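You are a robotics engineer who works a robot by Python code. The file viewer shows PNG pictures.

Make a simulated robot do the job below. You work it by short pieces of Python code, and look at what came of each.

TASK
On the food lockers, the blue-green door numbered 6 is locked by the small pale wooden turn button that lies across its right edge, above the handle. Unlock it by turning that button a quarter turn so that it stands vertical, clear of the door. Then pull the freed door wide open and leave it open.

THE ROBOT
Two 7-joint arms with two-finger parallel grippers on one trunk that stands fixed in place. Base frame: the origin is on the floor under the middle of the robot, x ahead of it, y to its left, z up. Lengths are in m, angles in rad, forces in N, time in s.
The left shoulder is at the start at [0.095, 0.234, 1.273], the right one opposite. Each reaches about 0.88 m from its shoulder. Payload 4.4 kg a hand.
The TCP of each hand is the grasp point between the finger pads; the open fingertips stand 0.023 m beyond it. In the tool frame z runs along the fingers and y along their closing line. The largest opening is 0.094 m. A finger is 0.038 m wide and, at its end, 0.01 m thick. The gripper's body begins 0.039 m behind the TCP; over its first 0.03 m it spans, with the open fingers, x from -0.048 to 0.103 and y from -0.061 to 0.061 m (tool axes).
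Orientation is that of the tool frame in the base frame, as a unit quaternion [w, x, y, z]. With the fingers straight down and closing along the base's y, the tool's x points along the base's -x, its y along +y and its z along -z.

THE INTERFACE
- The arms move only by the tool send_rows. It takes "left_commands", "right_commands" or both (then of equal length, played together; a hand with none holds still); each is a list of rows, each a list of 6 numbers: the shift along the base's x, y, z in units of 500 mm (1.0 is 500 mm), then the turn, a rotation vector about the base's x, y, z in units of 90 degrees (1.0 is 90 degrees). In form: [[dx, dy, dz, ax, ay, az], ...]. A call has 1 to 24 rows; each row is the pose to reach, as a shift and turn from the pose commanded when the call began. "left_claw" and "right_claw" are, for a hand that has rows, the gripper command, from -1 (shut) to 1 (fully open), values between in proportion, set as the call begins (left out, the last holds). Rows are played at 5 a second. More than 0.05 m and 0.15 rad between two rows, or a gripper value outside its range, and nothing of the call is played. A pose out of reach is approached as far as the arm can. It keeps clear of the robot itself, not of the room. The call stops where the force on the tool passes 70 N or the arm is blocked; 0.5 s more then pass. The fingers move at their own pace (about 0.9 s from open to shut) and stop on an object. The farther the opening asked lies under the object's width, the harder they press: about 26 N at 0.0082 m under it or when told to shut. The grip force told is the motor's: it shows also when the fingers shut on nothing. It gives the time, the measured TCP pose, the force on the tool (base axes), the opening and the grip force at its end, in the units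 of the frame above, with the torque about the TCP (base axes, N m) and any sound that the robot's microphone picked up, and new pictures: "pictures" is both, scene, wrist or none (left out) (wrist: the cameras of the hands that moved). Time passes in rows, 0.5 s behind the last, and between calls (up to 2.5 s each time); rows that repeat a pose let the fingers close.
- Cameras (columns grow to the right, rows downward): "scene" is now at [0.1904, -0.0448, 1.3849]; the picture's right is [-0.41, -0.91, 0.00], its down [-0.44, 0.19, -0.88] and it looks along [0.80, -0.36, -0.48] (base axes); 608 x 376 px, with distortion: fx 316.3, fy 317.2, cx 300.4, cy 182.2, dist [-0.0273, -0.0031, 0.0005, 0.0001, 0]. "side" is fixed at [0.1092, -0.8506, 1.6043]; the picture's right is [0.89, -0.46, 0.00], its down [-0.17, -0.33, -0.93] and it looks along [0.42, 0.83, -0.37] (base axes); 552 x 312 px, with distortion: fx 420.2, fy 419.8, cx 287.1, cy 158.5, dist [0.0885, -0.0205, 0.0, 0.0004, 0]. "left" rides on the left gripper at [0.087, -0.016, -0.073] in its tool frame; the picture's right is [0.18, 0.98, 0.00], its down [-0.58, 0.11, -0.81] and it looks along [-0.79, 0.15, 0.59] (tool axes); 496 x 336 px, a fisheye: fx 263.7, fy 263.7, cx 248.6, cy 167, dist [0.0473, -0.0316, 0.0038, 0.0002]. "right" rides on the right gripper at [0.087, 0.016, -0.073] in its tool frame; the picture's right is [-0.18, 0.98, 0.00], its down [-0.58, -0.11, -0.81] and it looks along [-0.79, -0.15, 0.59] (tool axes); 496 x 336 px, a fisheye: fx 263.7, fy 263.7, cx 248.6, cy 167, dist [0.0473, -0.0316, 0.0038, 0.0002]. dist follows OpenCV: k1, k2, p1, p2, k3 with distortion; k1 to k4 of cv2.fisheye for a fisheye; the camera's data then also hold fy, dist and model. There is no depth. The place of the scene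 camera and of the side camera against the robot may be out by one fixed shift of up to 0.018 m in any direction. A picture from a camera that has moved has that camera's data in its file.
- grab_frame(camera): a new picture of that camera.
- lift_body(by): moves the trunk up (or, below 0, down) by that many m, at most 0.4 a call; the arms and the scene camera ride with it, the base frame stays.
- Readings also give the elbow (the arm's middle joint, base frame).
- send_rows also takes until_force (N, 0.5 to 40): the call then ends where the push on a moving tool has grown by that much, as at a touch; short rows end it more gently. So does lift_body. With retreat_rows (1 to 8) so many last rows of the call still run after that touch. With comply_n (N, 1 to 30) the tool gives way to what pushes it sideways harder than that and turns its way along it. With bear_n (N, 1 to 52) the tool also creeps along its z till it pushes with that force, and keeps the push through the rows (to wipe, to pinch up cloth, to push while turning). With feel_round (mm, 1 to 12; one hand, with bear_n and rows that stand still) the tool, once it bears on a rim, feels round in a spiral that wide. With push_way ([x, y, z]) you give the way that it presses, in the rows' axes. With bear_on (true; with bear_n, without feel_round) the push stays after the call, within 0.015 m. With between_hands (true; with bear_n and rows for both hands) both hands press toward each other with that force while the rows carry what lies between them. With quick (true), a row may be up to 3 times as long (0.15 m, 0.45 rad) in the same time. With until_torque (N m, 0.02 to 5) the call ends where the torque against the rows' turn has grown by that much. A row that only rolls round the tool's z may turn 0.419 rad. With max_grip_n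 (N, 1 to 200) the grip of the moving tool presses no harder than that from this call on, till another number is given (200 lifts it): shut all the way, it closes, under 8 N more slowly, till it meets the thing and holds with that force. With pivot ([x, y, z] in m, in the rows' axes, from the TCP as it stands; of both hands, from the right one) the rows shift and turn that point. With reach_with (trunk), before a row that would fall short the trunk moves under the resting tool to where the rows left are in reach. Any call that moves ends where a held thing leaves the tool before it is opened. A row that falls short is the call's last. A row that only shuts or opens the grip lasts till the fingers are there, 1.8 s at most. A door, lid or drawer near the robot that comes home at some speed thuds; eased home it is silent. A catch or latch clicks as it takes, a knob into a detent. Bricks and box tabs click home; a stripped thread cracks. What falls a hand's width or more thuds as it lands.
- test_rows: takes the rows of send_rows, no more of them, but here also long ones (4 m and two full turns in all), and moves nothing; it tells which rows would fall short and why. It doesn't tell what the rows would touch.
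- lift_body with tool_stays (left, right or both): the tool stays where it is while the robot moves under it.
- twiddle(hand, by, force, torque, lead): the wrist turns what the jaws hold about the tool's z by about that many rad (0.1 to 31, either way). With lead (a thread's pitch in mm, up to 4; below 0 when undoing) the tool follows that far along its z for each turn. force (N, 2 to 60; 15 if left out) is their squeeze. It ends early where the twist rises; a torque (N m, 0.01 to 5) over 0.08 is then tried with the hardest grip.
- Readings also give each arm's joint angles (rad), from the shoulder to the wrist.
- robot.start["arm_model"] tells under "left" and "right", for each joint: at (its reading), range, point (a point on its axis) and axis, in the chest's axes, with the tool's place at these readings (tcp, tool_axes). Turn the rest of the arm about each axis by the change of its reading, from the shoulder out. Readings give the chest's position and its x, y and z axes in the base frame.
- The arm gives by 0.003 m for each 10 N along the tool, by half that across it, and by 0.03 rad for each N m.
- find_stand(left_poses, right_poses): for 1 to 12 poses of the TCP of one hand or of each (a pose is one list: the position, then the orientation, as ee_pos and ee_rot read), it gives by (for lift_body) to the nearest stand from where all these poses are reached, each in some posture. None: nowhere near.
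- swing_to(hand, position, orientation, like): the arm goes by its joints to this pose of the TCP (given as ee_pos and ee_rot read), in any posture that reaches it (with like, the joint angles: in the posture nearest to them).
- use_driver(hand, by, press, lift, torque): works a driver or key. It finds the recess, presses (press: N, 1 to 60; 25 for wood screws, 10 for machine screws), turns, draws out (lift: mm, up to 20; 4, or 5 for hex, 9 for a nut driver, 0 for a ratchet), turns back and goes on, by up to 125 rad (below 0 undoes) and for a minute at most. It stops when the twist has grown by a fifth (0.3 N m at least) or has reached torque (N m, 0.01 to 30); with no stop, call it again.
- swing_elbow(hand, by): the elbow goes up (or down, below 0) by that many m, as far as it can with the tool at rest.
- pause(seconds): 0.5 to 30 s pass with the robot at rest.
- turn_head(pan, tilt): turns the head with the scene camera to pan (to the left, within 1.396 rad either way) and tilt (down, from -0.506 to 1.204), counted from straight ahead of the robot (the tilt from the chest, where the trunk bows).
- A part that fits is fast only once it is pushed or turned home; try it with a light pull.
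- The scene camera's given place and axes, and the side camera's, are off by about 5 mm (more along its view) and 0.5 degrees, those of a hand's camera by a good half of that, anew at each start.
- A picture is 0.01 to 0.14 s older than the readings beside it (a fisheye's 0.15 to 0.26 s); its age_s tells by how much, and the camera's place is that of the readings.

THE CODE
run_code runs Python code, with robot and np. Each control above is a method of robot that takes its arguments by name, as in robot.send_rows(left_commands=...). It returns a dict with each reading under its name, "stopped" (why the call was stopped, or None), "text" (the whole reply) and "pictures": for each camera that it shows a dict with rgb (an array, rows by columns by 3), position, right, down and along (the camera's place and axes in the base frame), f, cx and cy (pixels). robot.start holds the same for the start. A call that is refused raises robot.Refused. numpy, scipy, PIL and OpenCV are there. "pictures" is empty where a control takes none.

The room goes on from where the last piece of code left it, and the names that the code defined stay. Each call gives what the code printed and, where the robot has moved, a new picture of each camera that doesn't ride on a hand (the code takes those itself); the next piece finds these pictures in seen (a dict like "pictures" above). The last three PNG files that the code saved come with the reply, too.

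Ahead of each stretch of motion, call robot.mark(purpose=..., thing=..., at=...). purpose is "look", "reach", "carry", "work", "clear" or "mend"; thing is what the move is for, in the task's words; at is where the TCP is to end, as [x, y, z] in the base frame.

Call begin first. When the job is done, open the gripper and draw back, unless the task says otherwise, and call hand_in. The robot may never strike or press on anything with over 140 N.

Request:
begin()

```text
The code runs in /workdir/runs/start0.
time: 0.0
left_ee_pos: [0.3137, -0.0514, 1.5107]
left_ee_rot: [0.0, 0.001, 1.0, 0.0]
left_wrist_force: [-1.1, 0.3, -0.6]
left_ft_torque: [-0.03, 0.01, 0.01]
left_width: 0.0942
left_finger_force: 0.0
left_joint angles: [2.288, 0.628, -0.857, 1.644, 2.349, -1.969, 1.859]
left_elbow: [0.38, 0.2554, 1.5157]
right_ee_pos: [0.2826, -0.362, 1.5008]
right_ee_rot: [0.0, 0.0, 1.0, 0.0]
right_wrist_force: [-0.5, -0.8, 0.9]
right_ft_torque: [-0.02, -0.01, 0.0]
right_width: 0.0941
right_finger_force: 0.0
right_joint angles: [0.728, 2.33, 0.159, 1.881, -0.545, 2.011, -2.543]
right_elbow: [0.0232, -0.5174, 1.4915]
trunk travel left (down, up): [-0.251, 0.138]
chest position: [0.0557, -0.0005, 1.2416]
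chest axes: [[0.9951, -0.0004, -0.0991], [0.0004, 1.0, 0.0], [0.0991, 0.0, 0.9951]]
head pan, tilt: [-0.419, 0.497]
at 0 s; pictures: scene, side
```

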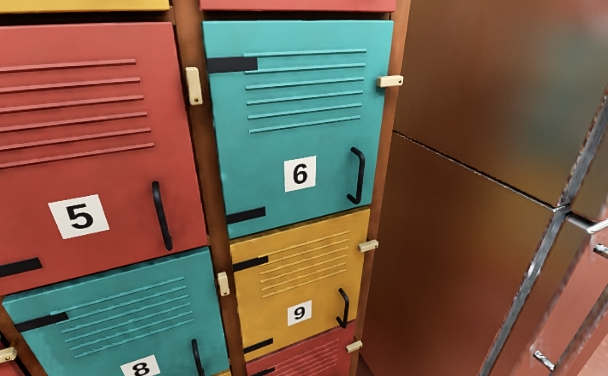

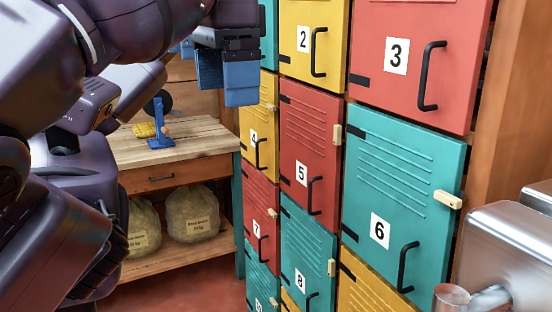

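```python
import cv2, json
from PIL import Image
S=robot.start
print(S.keys())
for k,p in S['pictures'].items():
    print(k,{a:b for a,b in p.items() if a!='rgb'})
    Image.fromarray(p['rgb']).resize((p['rgb'].shape[1]*3,p['rgb'].shape[0]*3),Image.BICUBIC).save(f'{k}0.png')
print(S['arm_model'])
```

```text
dict_keys(['stopped', 'text', 'time', 'left_ee_pos', 'left_ee_rot', 'left_wrist_force', 'left_ft_torque', 'left_width', 'left_finger_force', 'left_joint angles', 'left_elbow', 'right_ee_pos', 'right_ee_rot', 'right_wrist_force', 'right_ft_torque', 'right_width', 'right_finger_force', 'right_joint angles', 'right_elbow', 'trunk travel left (down, up)', 'chest position', 'chest axes', 'head pan, tilt', 'pictures', 'arm_model'])
scene {'position': array([ 0.1904, -0.0448,  1.3849]), 'right': array([-0.4066, -0.9136,  0.    ]), 'down': array([-0.4364,  0.1942, -0.8785]), 'along': array([ 0.8026, -0.3572, -0.4777]), 'f': 316.3, 'cx': 300.4, 'cy': 182.2, 'fy': 317.2, 'dist': array([-0.0273, -0.0031,  0.0005,  0.0001,  0.    ]), 'model': 'radial', 'age_s': 0.045}
right {'position': array([ 0.1956, -0.3462,  1.5738]), 'right': array([ 1.859e-01,  9.826e-01, -9.000e-04]), 'down': array([ 0.5819, -0.1092,  0.8059]), 'along': array([ 0.7918, -0.1503, -0.592 ]), 'f': 263.7, 'cx': 248.6, 'cy': 167.0, 'fy': 263.7, 'dist': array([ 0.0473, -0.0316,  0.0038,  0.0002]), 'model': 'fisheye', 'age_s': 0.183}
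left {'position': array([ 0.2263, -0.0666,  1.5829]), 'right': array([-0.1841,  0.9829, -0.0016]), 'down': array([0.5816, 0.1102, 0.806 ]), 'along': array([ 0.7924,  0.1474, -0.5919]), 'f': 263.7, 'cx': 248.6, 'cy': 167.0, 'fy': 263.7, 'dist': array([ 0.0473, -0.0316,  0.0038,  0.0002]), 'model': 'fisheye', 'age_s': 0.172}
side {'position': array([ 0.1092, -0.8506,  1.6043]), 'right': array([ 0.8895, -0.4569,  0.    ]), 'down': array([-0.1682, -0.3275, -0.9298]), 'along': array([ 0.4248,  0.827 , -0.3682]), 'f': 420.2, 'cx': 287.1, 'cy': 158.5, 'fy': 419.8, 'dist': array([ 0.0885, -0.0205,  0.    ,  0.0004,  0.    ]), 'model': 'radial', 'age_s': 0.077}
{'left': {'at': [2.289, 0.62902, -0.85713, 1.64375, 2.34852, -1.96925, 1.85825], 'range': [[-1.15192, 2.96706], [-0.40143, 2.56563], [-2.56563, 2.56563], [0.03491, 2.51327], [-2.86234, 2.86234], [-2.00713, 2.00713], [-3.00197, 3.00197]], 'point': [[0.02, 0.1708, 0.0], [0.0365, 0.2341, 0.0346], [0.1165, 0.2481, 0.1122], [0.2954, 0.2529, 0.3062], [0.2844, 0.1572, 0.3689], [0.2143, -0.0504, 0.4539], [0.2198, -0.0505, 0.3992]], 'axis': [[0.0, -0.9553, -0.2955], [-0.658, -0.2225, 0.7194], [-0.7126, -0.1246, -0.6904], [0.6567, -0.4648, -0.5939], [0.2982, 0.8834, -0.3616], [-0.9543, 0.2831, -0.0954], [-0.099, 0.0015, 0.9951]], 'slides': [False, False, False, False, False, False, False], 'tcp': [0.2304, -0.0507, 0.2927], 'tool_axes': [[-0.9951, -0.0005, -0.099], [-0.0003, 1.0, -0.0015], [0.099, -0.0015, -0.9951]]}, 'right': {'at': [0.72867, 2.33019, 0.1583, 1.88146, -0.54472, 2.00992, -2.54294], 'range': [[-1.15192, 2.96706], [-0.40143, 2.56563], [-2.56563, 2.56563], [0.03491, 2.51327], [-2.86234, 2.86234], [-2.00713, 2.00713], [-3.00197, 3.00197]], 'point': [[0.02, -0.1708, 0.0], [0.0346, -0.2431, 0.0053], [0.0014, -0.3283, 0.0705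], [-0.0556, -0.5179, 0.2452], [0.0193, -0.4815, 0.3246], [0.1843, -0.3616, 0.4413], [0.1898, -0.3616, 0.3866]], 'axis': [[0.0, -0.9553, 0.2955], [-0.7461, -0.1968, -0.6361], [-0.2952, -0.7586, 0.5809], [-0.707, 0.5824, 0.4012], [0.7021, 0.5101, 0.4968], [-0.5608, 0.8261, -0.0556], [0.0987, 0.0, -0.9951]], 'slides': [False, False, False, False, False, False, False], 'tcp': [0.2003, -0.3616, 0.2801], 'tool_axes': [[-0.9951, -0.0001, -0.0987], [-0.0001, 1.0, 0.0], [0.0987, 0.0, -0.9951]]}}
at 0 s; pictures: right0.png, left0.png, side0.png
```

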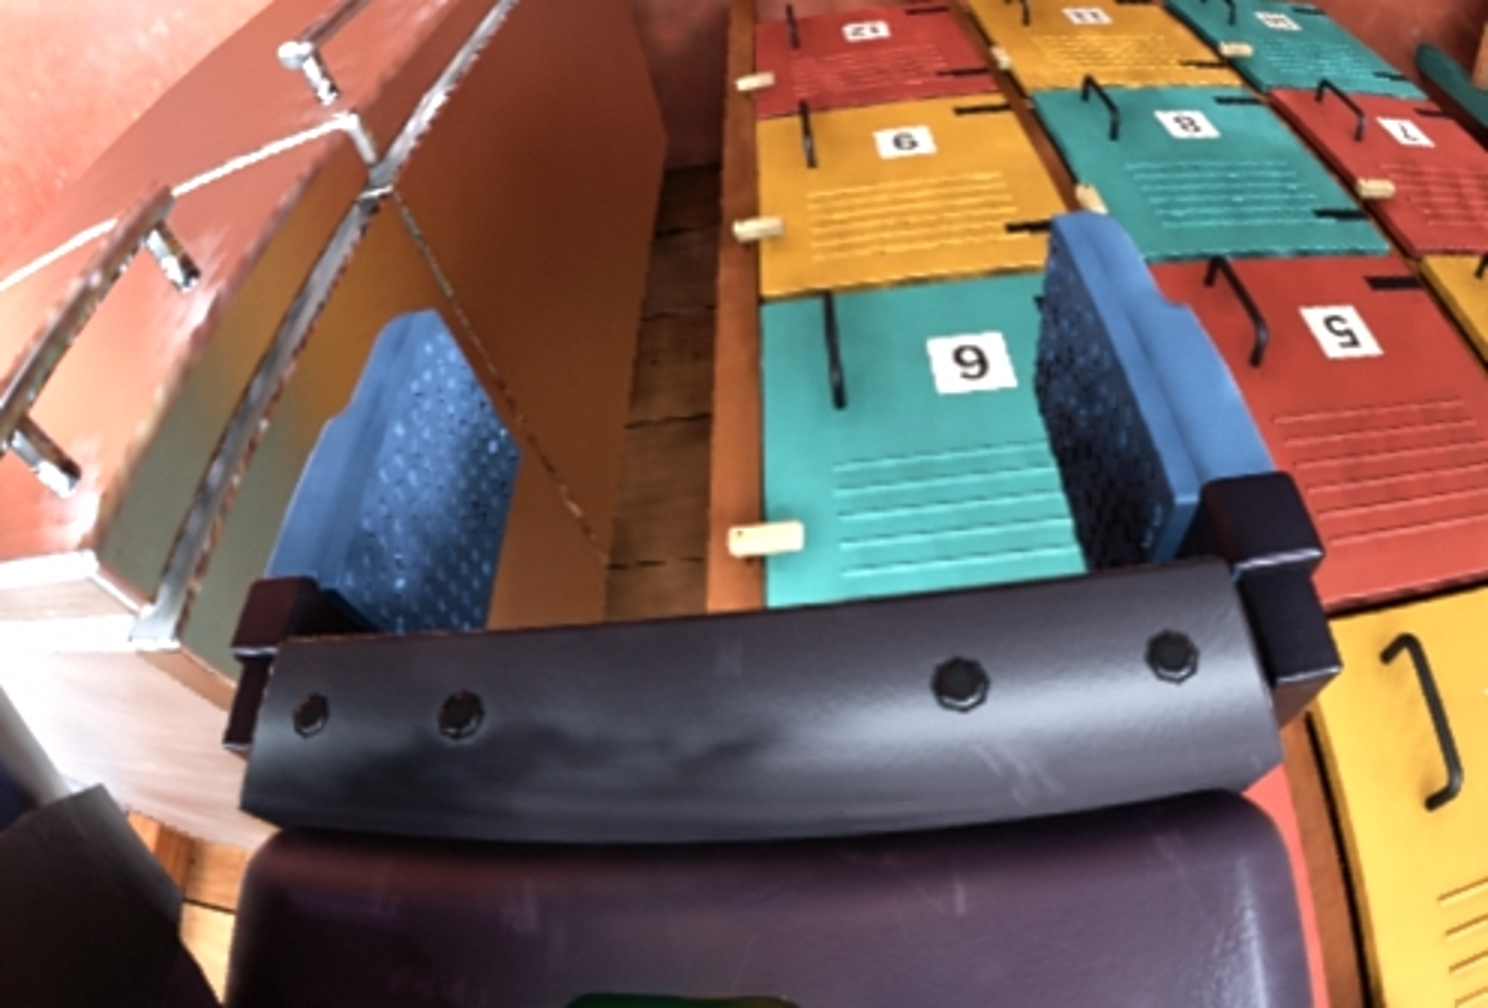

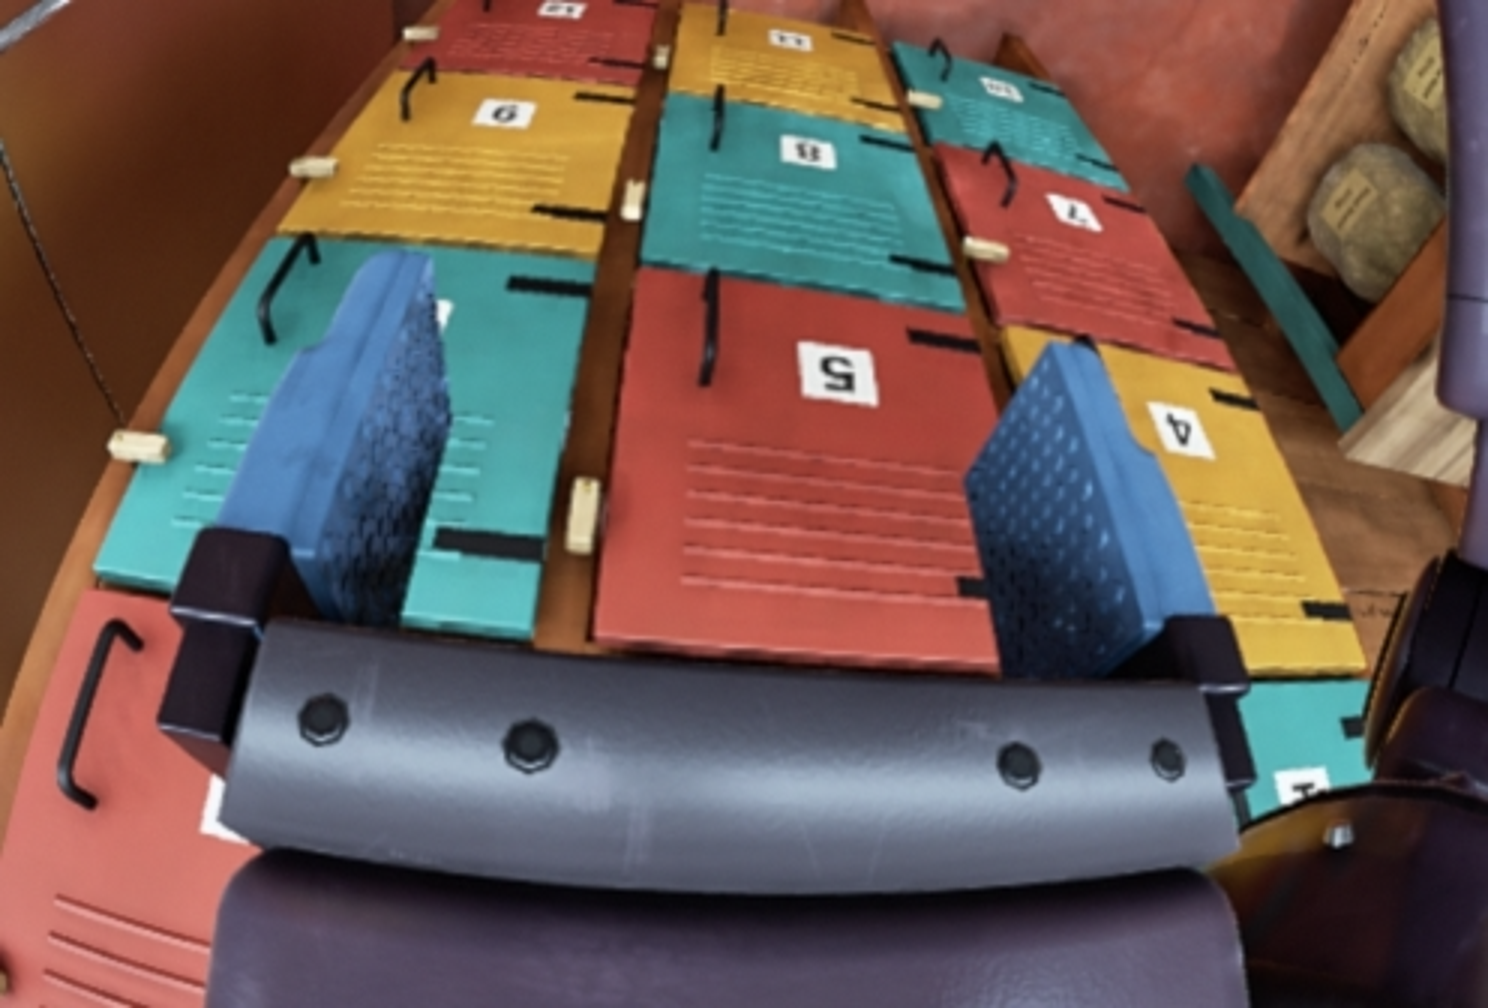

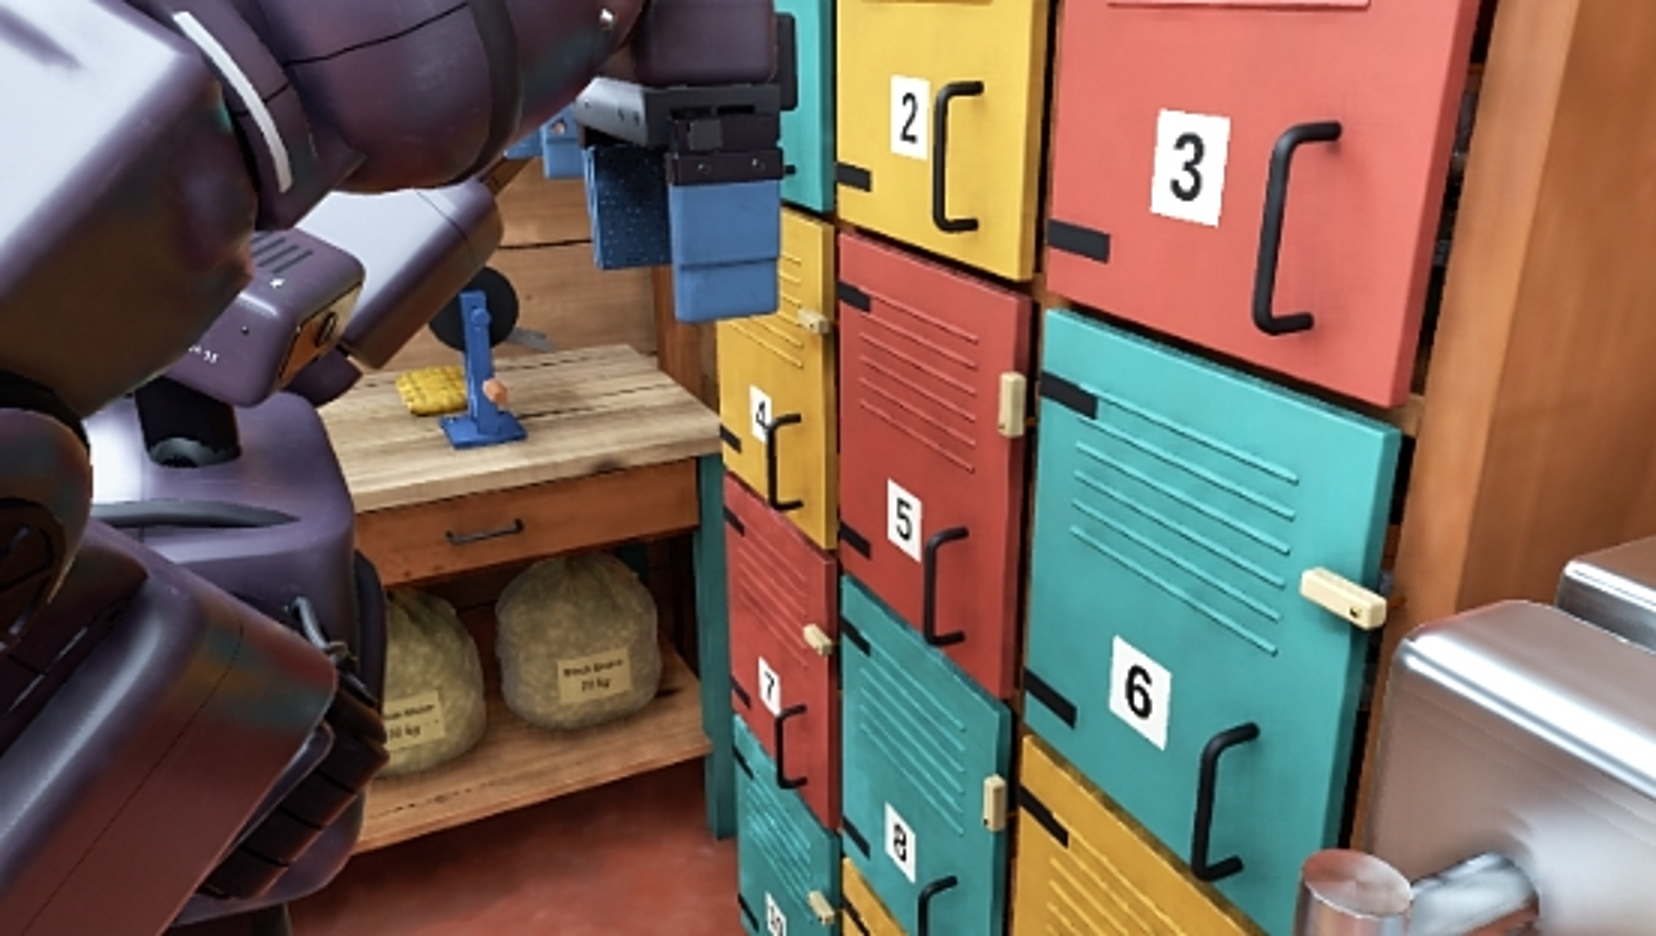

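View /workdir/runs/start0/scene0.png

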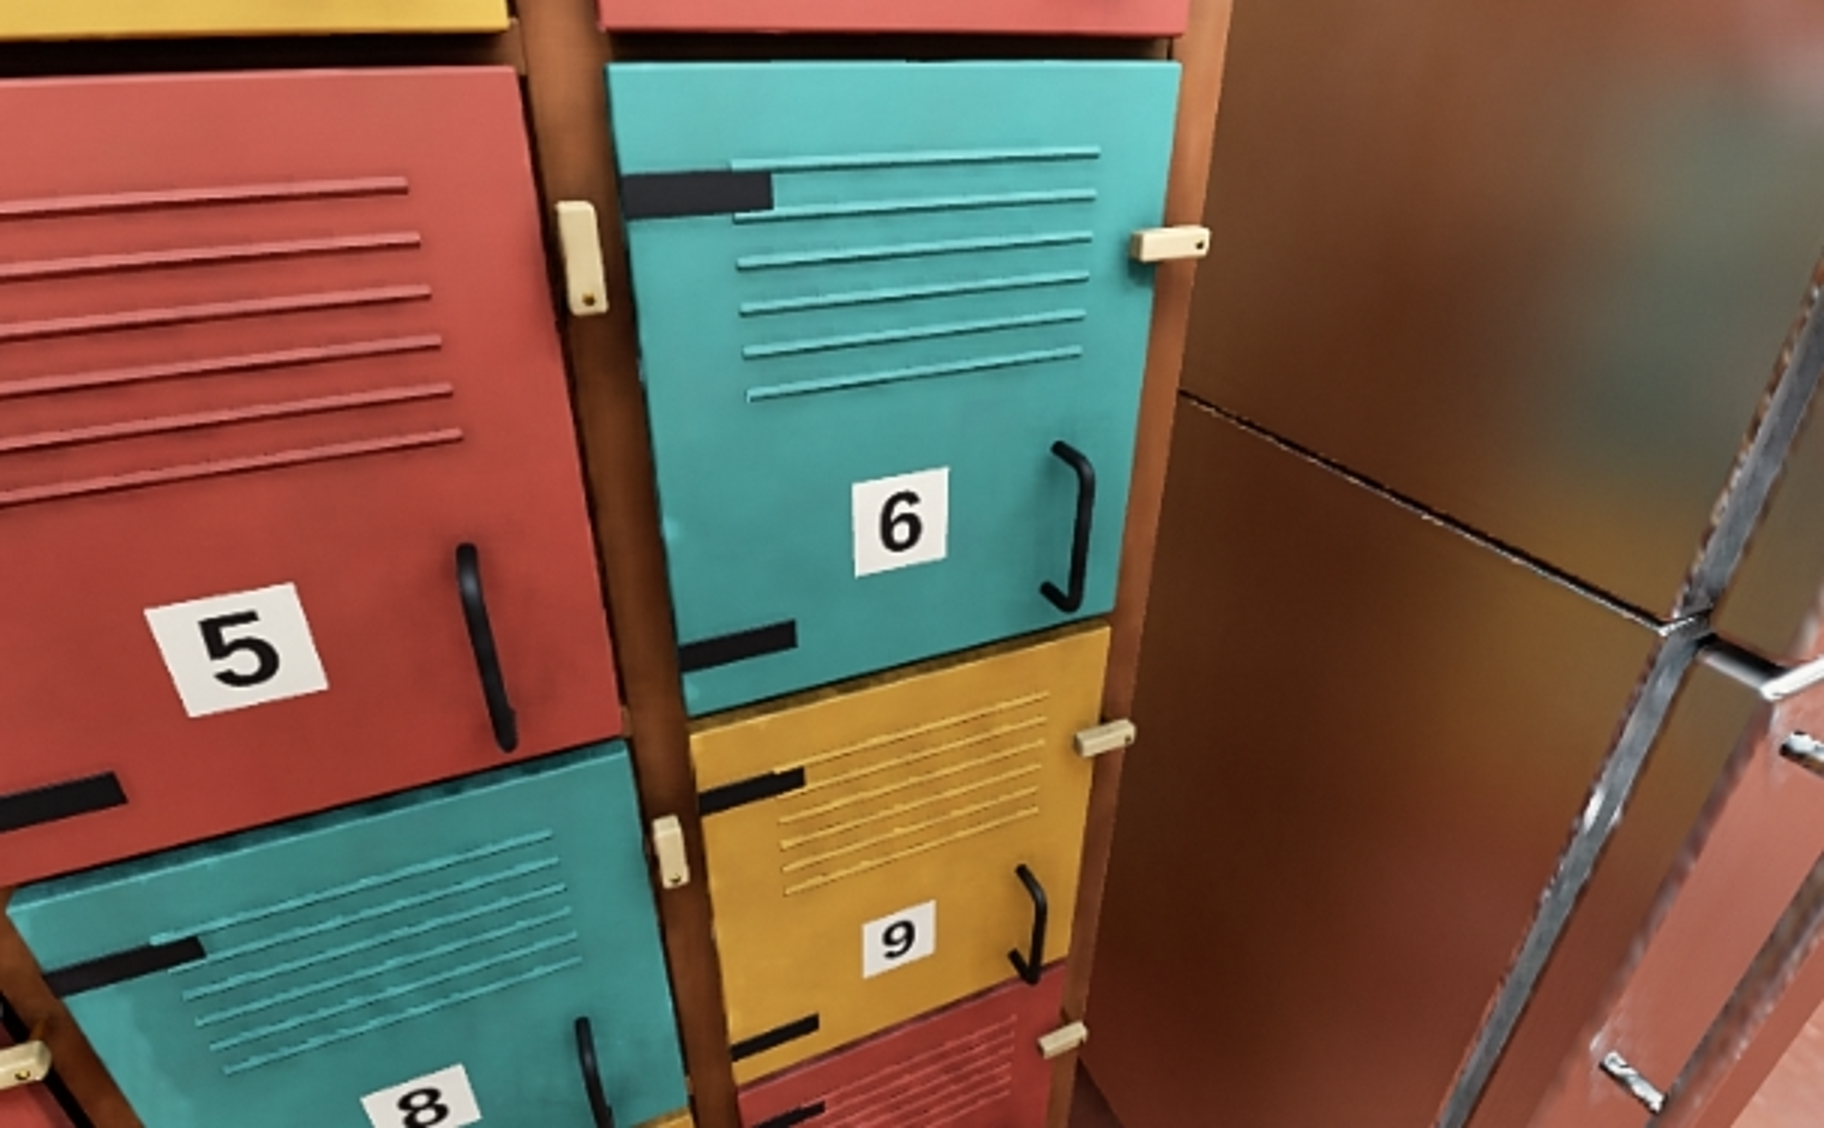

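```python
from scipy.spatial.transform import Rotation as R
from scipy.optimize import least_squares
def Kof(p): return np.array([[p['f'],0,p['cx']],[0,p.get('fy',p['f']),p['cy']],[0,0,1.]])
def Rof(p): return np.stack([p['right'],p['down'],p['along']],1)
def ray(p,uv):
    a=np.array([[uv]],float)
    if p['model']=='fisheye': n=cv2.fisheye.undistortPoints(a,Kof(p),np.array(p['dist'],float))[0,0]
    else: n=cv2.undistortPoints(a,Kof(p),np.array(p['dist'],float))[0,0]
    d=Rof(p)@np.array([n[0],n[1],1]); return np.array(p['position']),d/np.linalg.norm(d)
def proj(p,X):
    c=(np.atleast_2d(X)-p['position'])@Rof(p)
    if p['model']=='fisheye':
        r=np.hypot(c[:,0],c[:,1]); th=np.arctan2(r,c[:,2]); k=p['dist']
        td=th*(1+k[0]*th**2+k[1]*th**4+k[2]*th**6+k[3]*th**8)
        return np.stack([p['f']*td*c[:,0]/r+p['cx'],p['fy']*td*c[:,1]/r+p['cy']],1)
    return cv2.projectPoints(c,np.zeros(3),np.zeros(3),Kof(p),np.array(p['dist'],float))[0][:,0]
def tri(obs):
    A=np.zeros((3,3));b=np.zeros(3)
    for p,uv in obs:
        o,d=ray(p,uv);M=np.eye(3)-np.outer(d,d);A+=M;b+=M@o
    X=np.linalg.solve(A,b)
    return X,[np.round(proj(p,X)[0]-uv,1) for p,uv in obs]
def onplane(p,uv,P0,n):
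    o,d=ray(p,uv); n=np.array(n,float); return o+d*((np.array(P0)-o)@n)/(d@n)
def crop(p,x0,y0,x1,y1,s,name=None,grid=10):
    im=cv2.resize(p['rgb'][y0:y1,x0:x1],None,fx=s,fy=s,interpolation=cv2.INTER_CUBIC).copy()
    if grid:
        for x in range((x0//grid+1)*grid,x1,grid):
            X=int((x-x0+.5)*s); cv2.line(im,(X,0),(X,8),(255,255,0),1); cv2.putText(im,str(x),(X-12,20),0,.4,(255,255,0),1)
        for y in range((y0//grid+1)*grid,y1,grid):
            Y=int((y-y0+.5)*s); cv2.line(im,(0,Y),(8,Y),(255,255,0),1); cv2.putText(im,str(y),(10,Y+4),0,.4,(255,255,0),1)
    if name: Image.fromarray(im).save(name)
    return im
P=S['pictures']
def u3(x,y): return np.array([(x+.5)/3-.5,(y+.5)/3-.5])
pts={
'screw':dict(scene=(1200,244),side=(1355,611),right=(741,542),left=(121,452)),
'h_top':dict(scene=(1058,447),side=(1253,731),right=(840,403),left=(270,339)),
'h_bot':dict(scene=(1046,590),side=(1237,863),left=(315,259)),
'd_TR':dict(scene=(1180,64),side=(1387,434),left=(95,570)),
'd_TL':dict(scene=(608,66),side=(1047,312),left=(535,626)),
'd_BL':dict(scene=(690,716),side=(1024,722),left=(598,262)),
'd_BR':dict(scene=(1113,609),right=(762,305),left=(272,239)),
'6TL':dict(scene=(852,484),side=(1115,635),right=(1017,387)),
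'6TR':dict(scene=(948,467),side=(1171,673),right=(935,394)),
'6BR':dict(scene=(945,558),side=(1165,750),right=(927,339)),
'6BL':dict(scene=(856,577),side=(1109,707),right=(1002,332)),
'screw5':dict(scene=(589,299),side=(1008,424),left=(584,487)),
'5TL':dict(scene=(144,609),side=(889,479),left=(879,406),right=(1383,352)),
'5TR':dict(scene=(293,582),side=(921,500),left=(803,398),right=(1323,358)),
'5BR':dict(scene=(328,688),side=(920,561),left=(798,342),right=(1298,312)),
'5BL':dict(scene=(191,717),side=(888,536),left=(870,349),right=(1358,306)),
'screw9':dict(scene=(1128,738),right=(743,232),left=(299,170)),
}
X={}
for k,o in pts.items():
    X[k],e=tri([(P[c],u3(*uv)) for c,uv in o.items()]); print(k,X[k].round(4),dict(zip(o,e)))
a=crop(P['scene'],365,62,415,102,12);b=crop(P['side'],422,180,472,220,12);c=crop(P['right'],230,160,280,200,12);d=crop(P['left'],22,128,72,168,12)
Image.fromarray(np.vstack([np.hstack([a,b]),np.hstack([c,d])])).save('btn.png')
```

```text
screw [ 0.6293 -0.4291  1.2854] {'scene': array([ 1.8, -3.7]), 'side': array([ 3.3, -0.8]), 'right': array([1.6, 1.2]), 'left': array([ 1.9, -5.1])}
h_top [ 0.6402 -0.3561  1.1633] {'scene': array([ 3.5, -0.5]), 'side': array([ 1.2, -0.2]), 'right': array([1.1, 1.9]), 'left': array([ 2.4, -1.9])}
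h_bot [ 0.6411 -0.3555  1.0637] {'scene': array([ 2.8, -1.4]), 'side': array([ 1.4, -0.6]), 'left': array([ 2.7, -1.1])}
d_TR [ 0.6465 -0.4134  1.3768] {'scene': array([ 1.8, -3.6]), 'side': array([1.3, 0.2]), 'left': array([ 2.1, -2. ])}
d_TL [ 0.641  -0.112   1.3763] {'scene': array([ 0.3, -2.1]), 'side': array([0.5, 0.2]), 'left': array([ 0.9, -1.1])}
d_BL [ 0.6412 -0.1139  1.0338] {'scene': array([2.3, 0.1]), 'side': array([ 1.3, -1.2]), 'left': array([ 1.7, -1.1])}
d_BR [ 0.6496 -0.4189  1.0252] {'scene': array([ 2.4, -0.3]), 'right': array([-0. ,  2.3]), 'left': array([ 2.2, -1.6])}
6TL [ 0.6409 -0.2177  1.1619] {'scene': array([1.7, 0.7]), 'side': array([0.9, 0.2]), 'right': array([1.7, 0.3])}
6TR [ 0.6407 -0.2792  1.1616] {'scene': array([2.5, 0.5]), 'side': array([1.2, 0.9]), 'right': array([2.7, 0.6])}
6BR [ 0.6414 -0.278   1.1002] {'scene': array([1.9, 0.9]), 'side': array([0.6, 0.6]), 'right': array([1.8, 1. ])}
6BL [ 0.6394 -0.2176  1.1023] {'scene': array([1.4, 0.9]), 'side': array([0.4, 0.2]), 'right': array([1.2, 0.7])}
screw5 [ 0.6252 -0.0915  1.2855] {'scene': array([ 2.3, -2.2]), 'side': array([0.4, 0.5]), 'left': array([ 2.3, -0.6])}
5TL [0.6343 0.1136 1.1683] {'scene': array([2.5, 0.8]), 'side': array([ 0.5, -0.4]), 'left': array([ 0.8, -1.7]), 'right': array([0.8, 1.4])}
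5TR [0.6378 0.0547 1.1667] {'scene': array([3.7, 0.1]), 'side': array([1.4, 0.1]), 'left': array([ 0.8, -2. ]), 'right': array([2.3, 1.3])}
5BR [0.6371 0.055  1.1079] {'scene': array([3.9, 0. ]), 'side': array([ 1. , -0.5]), 'left': array([ 1.5, -1. ]), 'right': array([1. , 0.4])}
5BL [0.6311 0.1129 1.1117] {'scene': array([2.4, 0.7]), 'side': array([-0.2, -0.7]), 'left': array([ 1.4, -0.5]), 'right': array([-0.6,  0.8])}
screw9 [ 0.6412 -0.4375  0.9138] {'scene': array([ 0.9, -2.2]), 'right': array([-0.9,  1.5]), 'left': array([ 2.4, -2.4])}
at 0 s; pictures: btn.png
```

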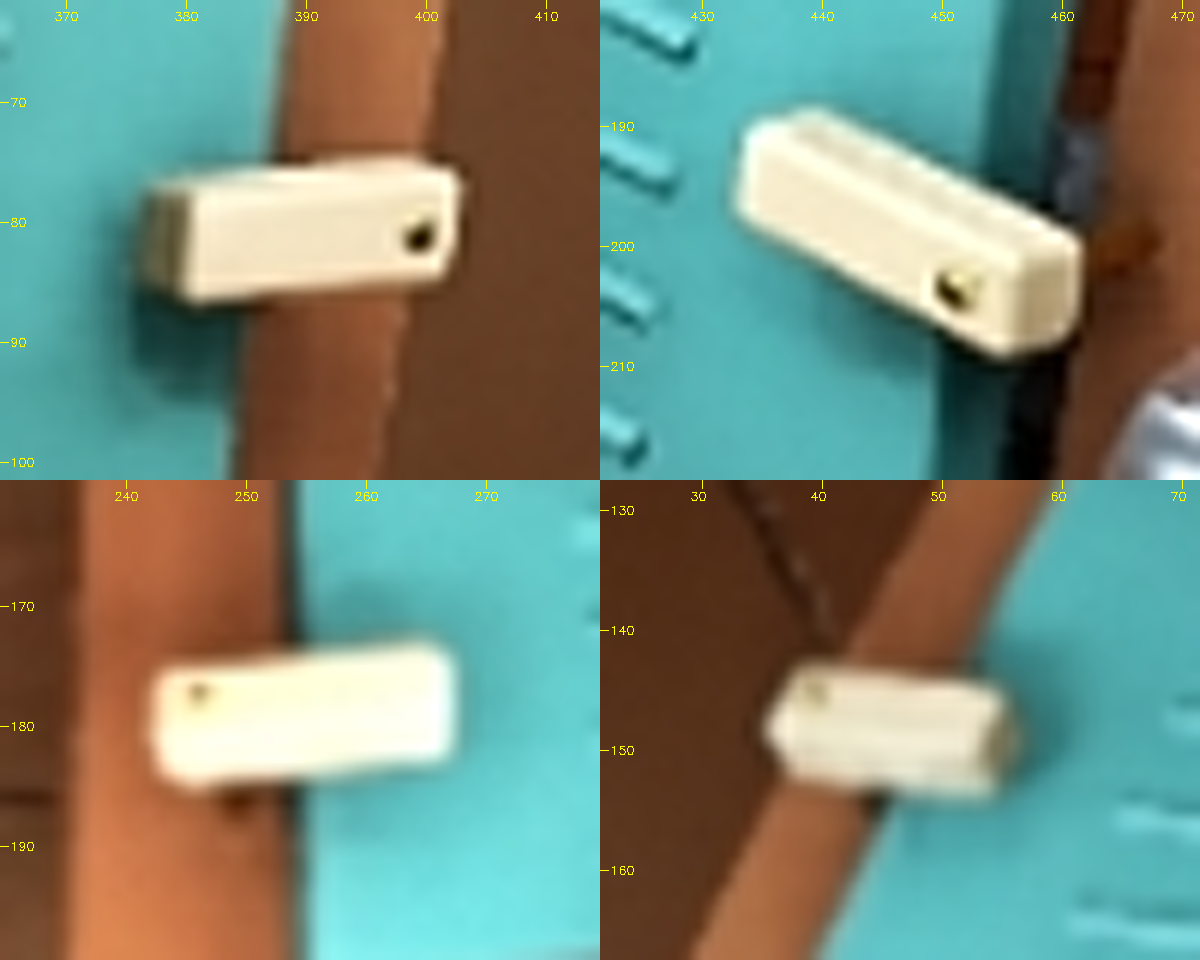

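```python
obs={k:{c:u3(*uv) for c,uv in o.items()} for k,o in pts.items()}
obs['screw']=dict(scene=(399.4,80.9),side=(451.3,203.3),right=(246.1,177.2),left=(39.4,145.0))
del obs['screw9']
obs['b_TL']=dict(scene=(380.6,77.5),side=(433.5,190.5))
obs['b_BL']=dict(scene=(380.2,86.6),side=(433.0,197.7),right=(266.5,172.8),left=(55.3,144.5))
obs['b_BR']=dict(scene=(401.7,84.7),side=(454.5,209.5),right=(242.5,175),left=(37.8,142.7))
obs['b_TR']=dict(scene=(402.7,76),side=(455.8,201.7))
def adj(p,d):
    q=dict(p); Rm=R.from_rotvec(d[3:]).as_matrix()
    q['position']=p['position']+d[:3]
    for a in('right','down','along'): q[a]=Rm@p[a]
    return q
cams=['scene','side','right','left']; keys=list(obs)
X0=np.array([tri([(P[c],np.array(uv)) for c,uv in obs[k].items()])[0] for k in keys])
def unpack(v):
    sh=v[:3]; D=v[3:27].reshape(4,6).copy(); Dr=D.copy(); D[:2,:3]+=sh
    return {c:adj(P[c],D[i]) for i,c in enumerate(cams)},v[27:].reshape(-1,3),sh,Dr
def res(v):
    C,XX,sh,D=unpack(v); r=[sh/.009]
    for i in range(4):
        s=1 if i<2 else .55
        r+= [D[i,:3]/(.004*s),D[i,3:]/(.007*s)]
    for k,x in zip(keys,XX):
        for c,uv in obs[k].items(): r.append((proj(C[c],x)[0]-uv)/.5)
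    return np.concatenate(r)
sol=least_squares(res,np.r_[np.zeros(27),X0.ravel()],loss='soft_l1',x_scale=.01)
C,XX,sh,D=unpack(sol.x)
print(sh,D.round(4))
for k,x in zip(keys,XX): print(k,x.round(4),[np.round(proj(C[c],x)[0]-uv,1).tolist() for c,uv in obs[k].items()])
XB=dict(zip(keys,XX))
a=crop(P['scene'],330,140,390,215,8);b=crop(P['side'],380,230,440,305,8);c=crop(P['right'],245,80,305,155,8);d=crop(P['left'],65,60,125,135,8)
Image.fromarray(np.vstack([np.hstack([a,b]),np.hstack([c,d])])).save('hd.png')
```

```text
[-0.00430727 -0.00157806 -0.00234013] [[-0.0036  0.0003  0.001  -0.0074 -0.0023 -0.0011]
 [ 0.0022 -0.0006 -0.0015 -0.001  -0.004  -0.0051]
 [ 0.0011  0.0001  0.0014 -0.002  -0.0018  0.0004]
 [-0.0008  0.     -0.0012  0.0087  0.0042 -0.0012]]
screw [ 0.6255 -0.4323  1.2812] [[0.2, -0.0], [-0.1, 0.5], [0.3, 0.2], [-0.0, 0.2]]
h_top [ 0.6419 -0.359   1.1601] [[0.3, 0.4], [0.0, -0.3], [-0.1, 0.2], [0.3, 0.0]]
h_bot [ 0.6419 -0.3591  1.0587] [[0.1, -0.3], [-0.1, 0.3], [0.3, 0.1]]
d_TR [ 0.6459 -0.4176  1.3746] [[-0.5, -0.5], [0.0, 0.2], [-0.3, -0.4]]
d_TL [ 0.6437 -0.1143  1.3737] [[-0.3, 0.2], [-0.2, 0.0], [-1.1, 0.2]]
d_BL [ 0.6446 -0.1155  1.0267] [[-0.2, 0.2], [0.2, -0.3], [-0.5, -0.1]]
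d_BR [ 0.6449 -0.4185  1.0268] [[-0.3, -0.1], [-0.0, 0.1], [-0.2, -0.4]]
6TL [ 0.6429 -0.2216  1.1601] [[-0.1, -0.1], [0.2, -0.2], [-0.1, -0.7]]
6TR [ 0.6424 -0.2828  1.1604] [[0.2, -0.1], [0.3, 0.1], [1.2, -0.3]]
6BR [ 0.643  -0.2826  1.0988] [[-0.0, -0.1], [-0.1, 0.1], [-0.0, 0.1]]
6BL [ 0.6416 -0.2221  1.1002] [[-0.3, -0.2], [-0.2, 0.0], [-0.6, -0.2]]
screw5 [ 0.6297 -0.0924  1.2802] [[0.3, -0.2], [-0.2, 1.0], [0.7, 0.4]]
5TL [0.6424 0.1182 1.1609] [[-0.1, 0.1], [-0.0, -0.2], [-0.2, -0.4], [-0.2, 0.7]]
5TR [0.6444 0.0586 1.1602] [[0.1, -0.1], [0.4, 0.1], [0.1, -0.8], [1.8, 0.3]]
5BR [0.6445 0.0589 1.0993] [[0.2, -0.1], [0.3, -0.0], [0.5, 0.2], [0.2, -0.6]]
5BL [0.6393 0.117  1.1025] [[-0.1, 0.1], [-0.7, -0.1], [-0.1, 0.5], [-1.8, -0.1]]
b_TL [ 0.6269 -0.3925  1.2883] [[0.1, 0.5], [0.1, -0.5]]
b_BL [ 0.627  -0.3931  1.274 ] [[-0.2, 0.0], [-0.2, -0.0], [-0.7, 0.1], [0.1, 0.0]]
b_BR [ 0.626  -0.4399  1.2742] [[0.5, -0.1], [0.1, 0.1], [0.3, 0.1], [0.4, -0.1]]
b_TR [ 0.6268 -0.4391  1.2883] [[0.1, 0.3], [0.1, -0.3]]
at 0 s; pictures: hd.png
```

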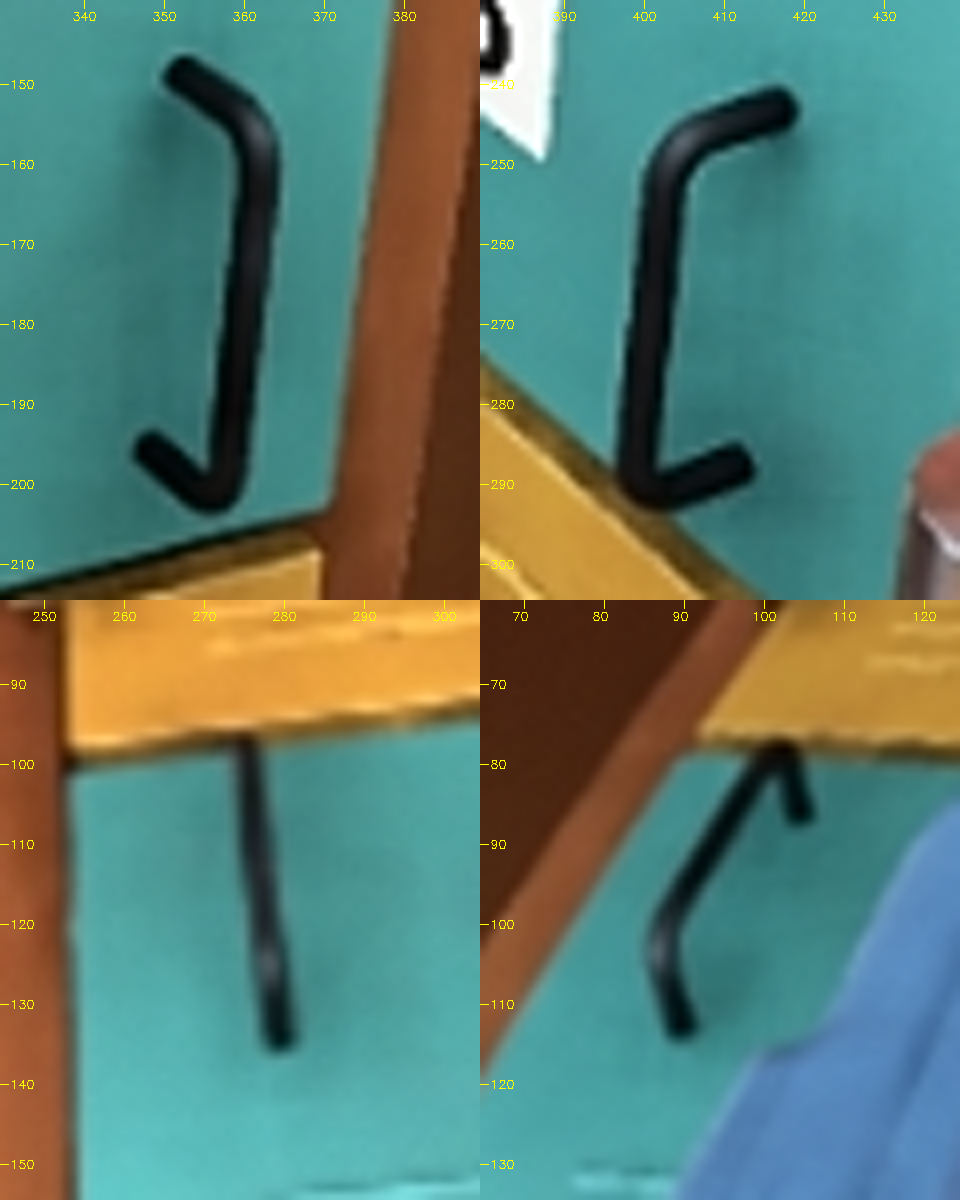

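```python
def T(o): 
    x,e=tri([(C[c],np.array(uv,float)) for c,uv in o.items()]); return x.round(4),e
print('bar top',T(dict(scene=(362.5,155.5),side=(403,247.5),left=(85.8,102))))
print('bar bot',T(dict(scene=(357.2,203.5),side=(398.3,293),left=(102,76.5))))
for c,uv in [('scene',(360,180)),('side',(400.7,270)),('left',(94,89.5))]:
    print(c,onplane(C[c],uv,[0,-.359,0],[0,1,0]))
print('btn back', onplane(C['side'],(461.5,199.3),[0,-.4395,0],[0,1,0]), onplane(C['side'],(439.5,188.5),[0,-.3925,0],[0,1,0]),onplane(C['scene'],(376.5,80),[0,-.3925,0],[0,1,0]))
print('door thick', onplane(C['side'],(461,180),[0,-.418,0],[0,1,0]),onplane(C['side'],(455.3,180),[0,-.418,0],[0,1,0]),'post',onplane(C['side'],(467,199.5),[0,-.432,0],[0,1,0]))
print('fr seam',T(dict(scene=u3(1660,630),right=u3(390,187))))
print('fr door corner',T(dict(scene=u3(1770,690),right=u3(350,120))))
print('fr handle post',T(dict(scene=u3(1790,742),right=u3(328,97))))
x,_=T(dict(scene=u3(1660,630),right=u3(390,187)))
for c,uv in [('scene',u3(1182,392)),('right',u3(607,560)),('left',u3(120,420)),('left',u3(2,150))]:
    print('seam',c,onplane(C[c],uv,x,[0,0,1]))
for uv in [(175,640),(95,560),(230,690)]:
    print('top',onplane(C['right'],u3(*uv),x,[0,1,0]))
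for uv in [(1400,650),(1565,570),(1540,605)]:
    print('top',onplane(C['side'],u3(*uv),x,[0,1,0]))
```

```text
bar top (array([ 0.6077, -0.3591,  1.1608]), [array([ 0.6, -0.1]), array([ 0.3, -0.3]), array([ 0.5, -0.2])])
bar bot (array([ 0.6091, -0.3596,  1.0596]), [array([0.5, 0.1]), array([ 0.7, -0.7]), array([ 0.4, -0.6])])
scene [ 0.60902673 -0.359       1.11105194]
side [ 0.60765671 -0.359       1.11065192]
left [ 0.60866732 -0.359       1.11530897]
btn back [ 0.63840154 -0.4395      1.28957302] [ 0.6402991  -0.3925      1.28807734] [ 0.63773847 -0.3925      1.28308773]
door thick [ 0.65698247 -0.418       1.31097622] [ 0.64367668 -0.418       1.31368657] post [ 0.66115295 -0.432       1.28058825]
fr seam (array([ 0.4282, -0.663 ,  1.0742]), [array([-0.1, -0.1]), array([-0.1, -0.1])])
fr door corner (array([ 0.3683, -0.6709,  1.0673]), [array([-0.2, -0.1]), array([-0.1, -0.1])])
fr handle post (array([ 0.3578, -0.706 ,  1.0253]), [array([0., 0.]), array([-0.,  0.])])
seam scene [ 0.89592151 -0.67308428  1.0742    ]
seam right [ 0.95553747 -0.66245651  1.0742    ]
seam left [ 0.86942748 -0.66730576  1.0742    ]
seam left [ 0.50910626 -0.66321429  1.0742    ]
top [ 0.42822867 -0.663       1.44665506]
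top [ 0.3697924  -0.663       1.43926144]
top [ 0.47211058 -0.663       1.45210663]
top [ 0.35949997 -0.663       1.44136361]
top [ 0.41795842 -0.663       1.45118689]
top [ 0.41081383 -0.663       1.44234152]
at 0 s; pictures: none, as the robot has not moved
```

```python
from scipy.spatial.transform import Slerp
AM=S['arm_model']
def q2R(q): return R.from_quat([q[1],q[2],q[3],q[0]])
def R2q(r): q=r.as_quat(); return [q[3],q[0],q[1],q[2]]
def fk(h,q,st=S):
    m=AM[h]; Rm=np.eye(3); t=np.zeros(3); ps=[]
    for i in range(7):
        p=np.array(m['point'][i]); a=np.array(m['axis'][i]); a=a/np.linalg.norm(a)
        ps.append(Rm@p+t)
        Ri=R.from_rotvec(a*(q[i]-m['at'][i])).as_matrix()
        t=t+Rm@(p-Ri@p); Rm=Rm@Ri
    Cc=np.array(st['chest axes']).T; c=np.array(st['chest position'])
    return c+Cc@(Rm@np.array(m['tcp'])+t), R.from_matrix(Cc@Rm@np.array(m['tool_axes']).T), np.array(ps)@Cc.T+c
def ik(h,p,r,q0,w=.02,st=S):
    rg=np.array(AM[h]['range']); q0=np.clip(q0,rg[:,0]+1e-4,rg[:,1]-1e-4)
    def f(q):
        a,b,_=fk(h,q,st); return np.r_[(a-p)*3,(b*r.inv()).as_rotvec(),w*(q-q0)]
    s=least_squares(f,q0,bounds=(rg[:,0],rg[:,1])); return s.x,np.linalg.norm(s.fun[:6])
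def frame(z,x):
    z=np.array(z,float);z/=np.linalg.norm(z);x=np.array(x,float);x-=z*(x@z);x/=np.linalg.norm(x)
    return R.from_matrix(np.stack([x,np.cross(z,x),z],1))
def rows(p0,r0,poses): return [list(np.r_[(np.array(p)-p0)/.5,(r*r0.inv()).as_rotvec()/(np.pi/2)]) for p,r in poses]
def line(p0,r0,p1,r1,n,ease=0.):
    sl=Slerp([0,1],R.concatenate([r0,r1])); out=[]
    for i in range(1,n+1):
        t=i/n; t=(1-ease)*t+ease*(3*t*t-2*t**3); out.append((np.array(p0)+(np.array(p1)-p0)*t,sl(min(t,1))))
    return out
np.set_printoptions(precision=4,suppress=True,linewidth=160)
for h in('left','right'):
    a,b,ps=fk(h,S[h+'_joint angles']); print(a,R2q(b),ps[3])
pR=np.array(S['right_ee_pos']);rR=q2R(S['right_ee_rot']);pL=np.array(S['left_ee_pos']);rL=q2R(S['left_ee_rot'])
def sim(h,poses,q,every=3,st=S):
    for i,(p,r) in enumerate(poses):
        q,e=ik(h,p,r,np.array(q),st=st)
        if i%every==every-1 or i==len(poses)-1: print(i,p.round(3),q.round(2),round(e,3),'elbow',fk(h,q,st)[2][3].round(3))
    return q
for xs in (-1,1):
    r1=frame([1,0,0],[0,xs,0]); r2=R.from_rotvec([np.pi/2,0,0])*r1
    path=line(pR,rR,[.55,-.42,1.281],r1,16)+line(np.array([.55,-.42,1.281]),r1,[.615,-.42,1.281],r1,2)+line(np.array([.615,-.42,1.281]),r1,[.615,-.432,1.293],r2,6)
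    print('xs',xs); sim('right',path,S['right_joint angles'])
    t=robot.test_rows(right_commands=rows(pR,rR,path)); print(t)
```

```text
[ 0.314  -0.0515  1.5096] [np.float64(-0.0008227774511368782), np.float64(5.404316526447368e-05), np.float64(0.9999995489156741), np.float64(-0.00047147115540368)] [0.3804 0.252  1.5167]
[ 0.2826 -0.3623  1.5006] [np.float64(-0.0005130543961795465), np.float64(0.00011988093114679301), np.float64(0.9999998221411419), np.float64(-0.00027950211703499015)] [ 0.0246 -0.5184  1.4911]
xs -1
2 [ 0.333 -0.373  1.46 ] [ 0.71  2.23  0.2   2.03 -0.91  1.85 -2.74] 0.0 elbow [ 0.046 -0.539  1.471]
5 [ 0.383 -0.384  1.418] [ 0.77  2.06  0.13  2.21 -1.31  1.72 -2.87] 0.0 elbow [ 0.079 -0.571  1.428]
8 [ 0.433 -0.395  1.377] [ 0.21  1.86  0.59  2.34 -1.79  1.6  -3.  ] 0.027 elbow [ 0.116 -0.598  1.365]
11 [ 0.483 -0.406  1.336] [-1.15  1.84  1.55  2.38 -2.38  1.14 -3.  ] 0.044 elbow [ 0.085 -0.598  1.369]
14 [ 0.533 -0.416  1.295] [-0.66  1.82  0.83  2.29 -2.86  0.78 -3.  ] 0.024 elbow [ 0.092 -0.605  1.345]
17 [ 0.615 -0.42   1.281] [ 0.92  1.85 -0.76  2.16 -2.86  0.63 -3.  ] 0.157 elbow [ 0.143 -0.6    1.352]
20 [ 0.615 -0.426  1.287] [ 0.39  1.37 -0.01  2.1  -2.8   0.73 -2.84] 0.0 elbow [ 0.175 -0.605  1.182]
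23 [ 0.615 -0.432  1.293] [ 0.42  1.1   0.17  2.09 -2.64  0.85 -2.47] 0.0 elbow [ 0.203 -0.571  1.096]
{'stopped': None, 'text': 'right hand would fall short: row 15, 16, 17, 18, 19, 20, 21, 22 (row 15: joint 5 at its end (1 is at the shoulder); short by 0.014 m and 0.087 rad; another posture of the arm reaches the last pose; with reach_with the robot looks for a place from which the rows are in reach)', 'right hand would fall short': 'row 15, 16, 17, 18, 19, 20, 21, 22 (row 15: joint 5 at its end (1 is at the shoulder); short by 0.014 m and 0.087 rad; another posture of the arm reaches the last pose; with reach_with the robot looks for a place from which the rows are in reach)', 'pictures': {}}
xs 1
2 [ 0.333 -0.373  1.46 ] [ 1.    2.23 -0.17  1.99 -0.65  1.67 -2.34] 0.0 elbow [ 0.024 -0.551  1.45 ]
5 [ 0.383 -0.384  1.418] [ 1.16  2.32 -0.54  2.11 -0.68  1.18 -2.27] 0.0 elbow [-0.011 -0.545  1.444]
8 [ 0.433 -0.395  1.377] [ 1.14  2.37 -0.75  2.24 -0.77  0.65 -2.12] 0.0 elbow [-0.021 -0.539  1.447]
11 [ 0.483 -0.406  1.336] [ 0.71  2.44 -0.67  2.31 -0.81 -0.04 -1.92] 0.001 elbow [ 0.012 -0.508  1.499]
14 [ 0.533 -0.416  1.295] [ 0.22  2.38 -0.4   2.31 -0.46 -0.64 -2.07] 0.0 elbow [ 0.098 -0.512  1.503]
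17 [ 0.615 -0.42   1.281] [-0.34  2.39  0.1   2.06 -0.39 -0.78 -2.01] 0.0 elbow [ 0.186 -0.504  1.487]
20 [ 0.615 -0.426  1.287] [-0.43  2.18  0.33  2.05 -0.27 -0.68 -1.54] 0.0 elbow [ 0.165 -0.553  1.433]
23 [ 0.615 -0.432  1.293] [-0.57  2.09  0.53  2.03 -0.2  -0.63 -0.92] 0.0 elbow [ 0.156 -0.57   1.407]
{'stopped': None, 'text': 'every row is in reach', 'every row is in reach': '', 'pictures': {}}
at 0 s; pictures: scene, side
```

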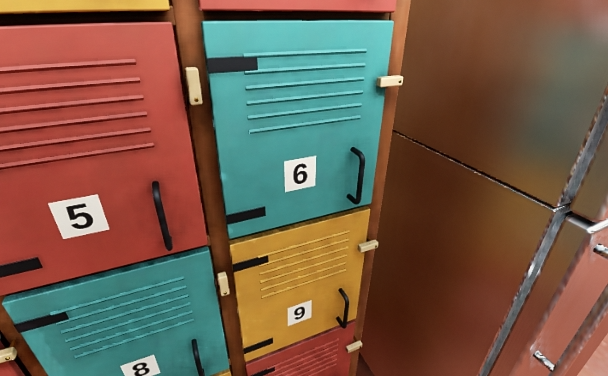

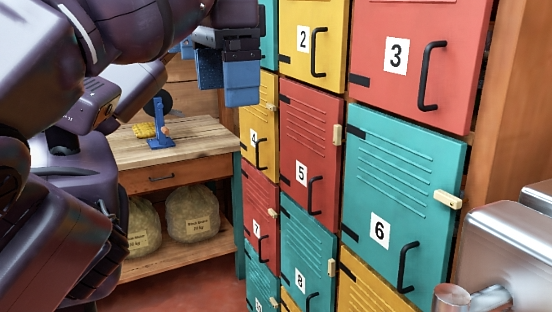

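```python
cmd={'right':[pR.copy(),rR],'left':[pL.copy(),rL]}
def show(o,hs=('right',)):
    print('t',o['time'],'stopped',o['stopped'])
    for k,v in o.items():
        if any(k.startswith(h) for h in hs) or k not in S: print(' ',k,v)
def go(h,poses,**kw):
    o=robot.send_rows(**{h+'_commands':rows(*cmd[h],poses)},**kw)
    if o['stopped'] is None and 'comply_n' not in kw: cmd[h]=[np.array(poses[-1][0]),poses[-1][1]]
    else: cmd[h]=[np.array(o[h+'_ee_pos']),q2R(o[h+'_ee_rot'])]
    show(o,(h,)); return o
rB=frame([1,0,0],[0,1,0])
path=line(pR,rR,[.57,-.419,1.281],rB,18,.5)
print(robot.test_rows(right_commands=rows(pR,rR,path))['text'])
robot.mark(purpose='reach',thing='turn button of door 6',at=[.615,-.419,1.281])
o1=go('right',path,right_claw=-0.05,pictures='wrist')
W1=robot.grab_frame(camera='right')['pictures']['right']
crop(W1,0,0,496,336,3,'w1.png',grid=20)
print(proj(W1,[XB[k] for k in('screw','b_TL','b_BL','b_BR','b_TR')]))
```

```text
every row is in reach
t 4.4 stopped None
  right_ee_pos [0.5701, -0.4178, 1.2816]
  right_ee_rot [0.501, 0.5, 0.5, 0.499]
  right_wrist_force [0.1, -0.5, 0.0]
  right_ft_torque [0.01, 0.02, 0.01]
  right_width 0.0449
  right_finger_force 0.1
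  right_joint angles [-0.113, 2.337, -0.103, 2.213, -0.384, -0.805, -2.079]
  right_elbow [0.1475, -0.5159, 1.4875]
  right joints allow a turn about the tool's z of [5.585, -1.222]
[[251.4231  98.7036]
 [251.3617  37.7756]
 [224.9425  43.4189]
 [242.7353 108.6719]
 [264.3089 104.0683]]
at 4 s; pictures: scene, side, w1.png
```

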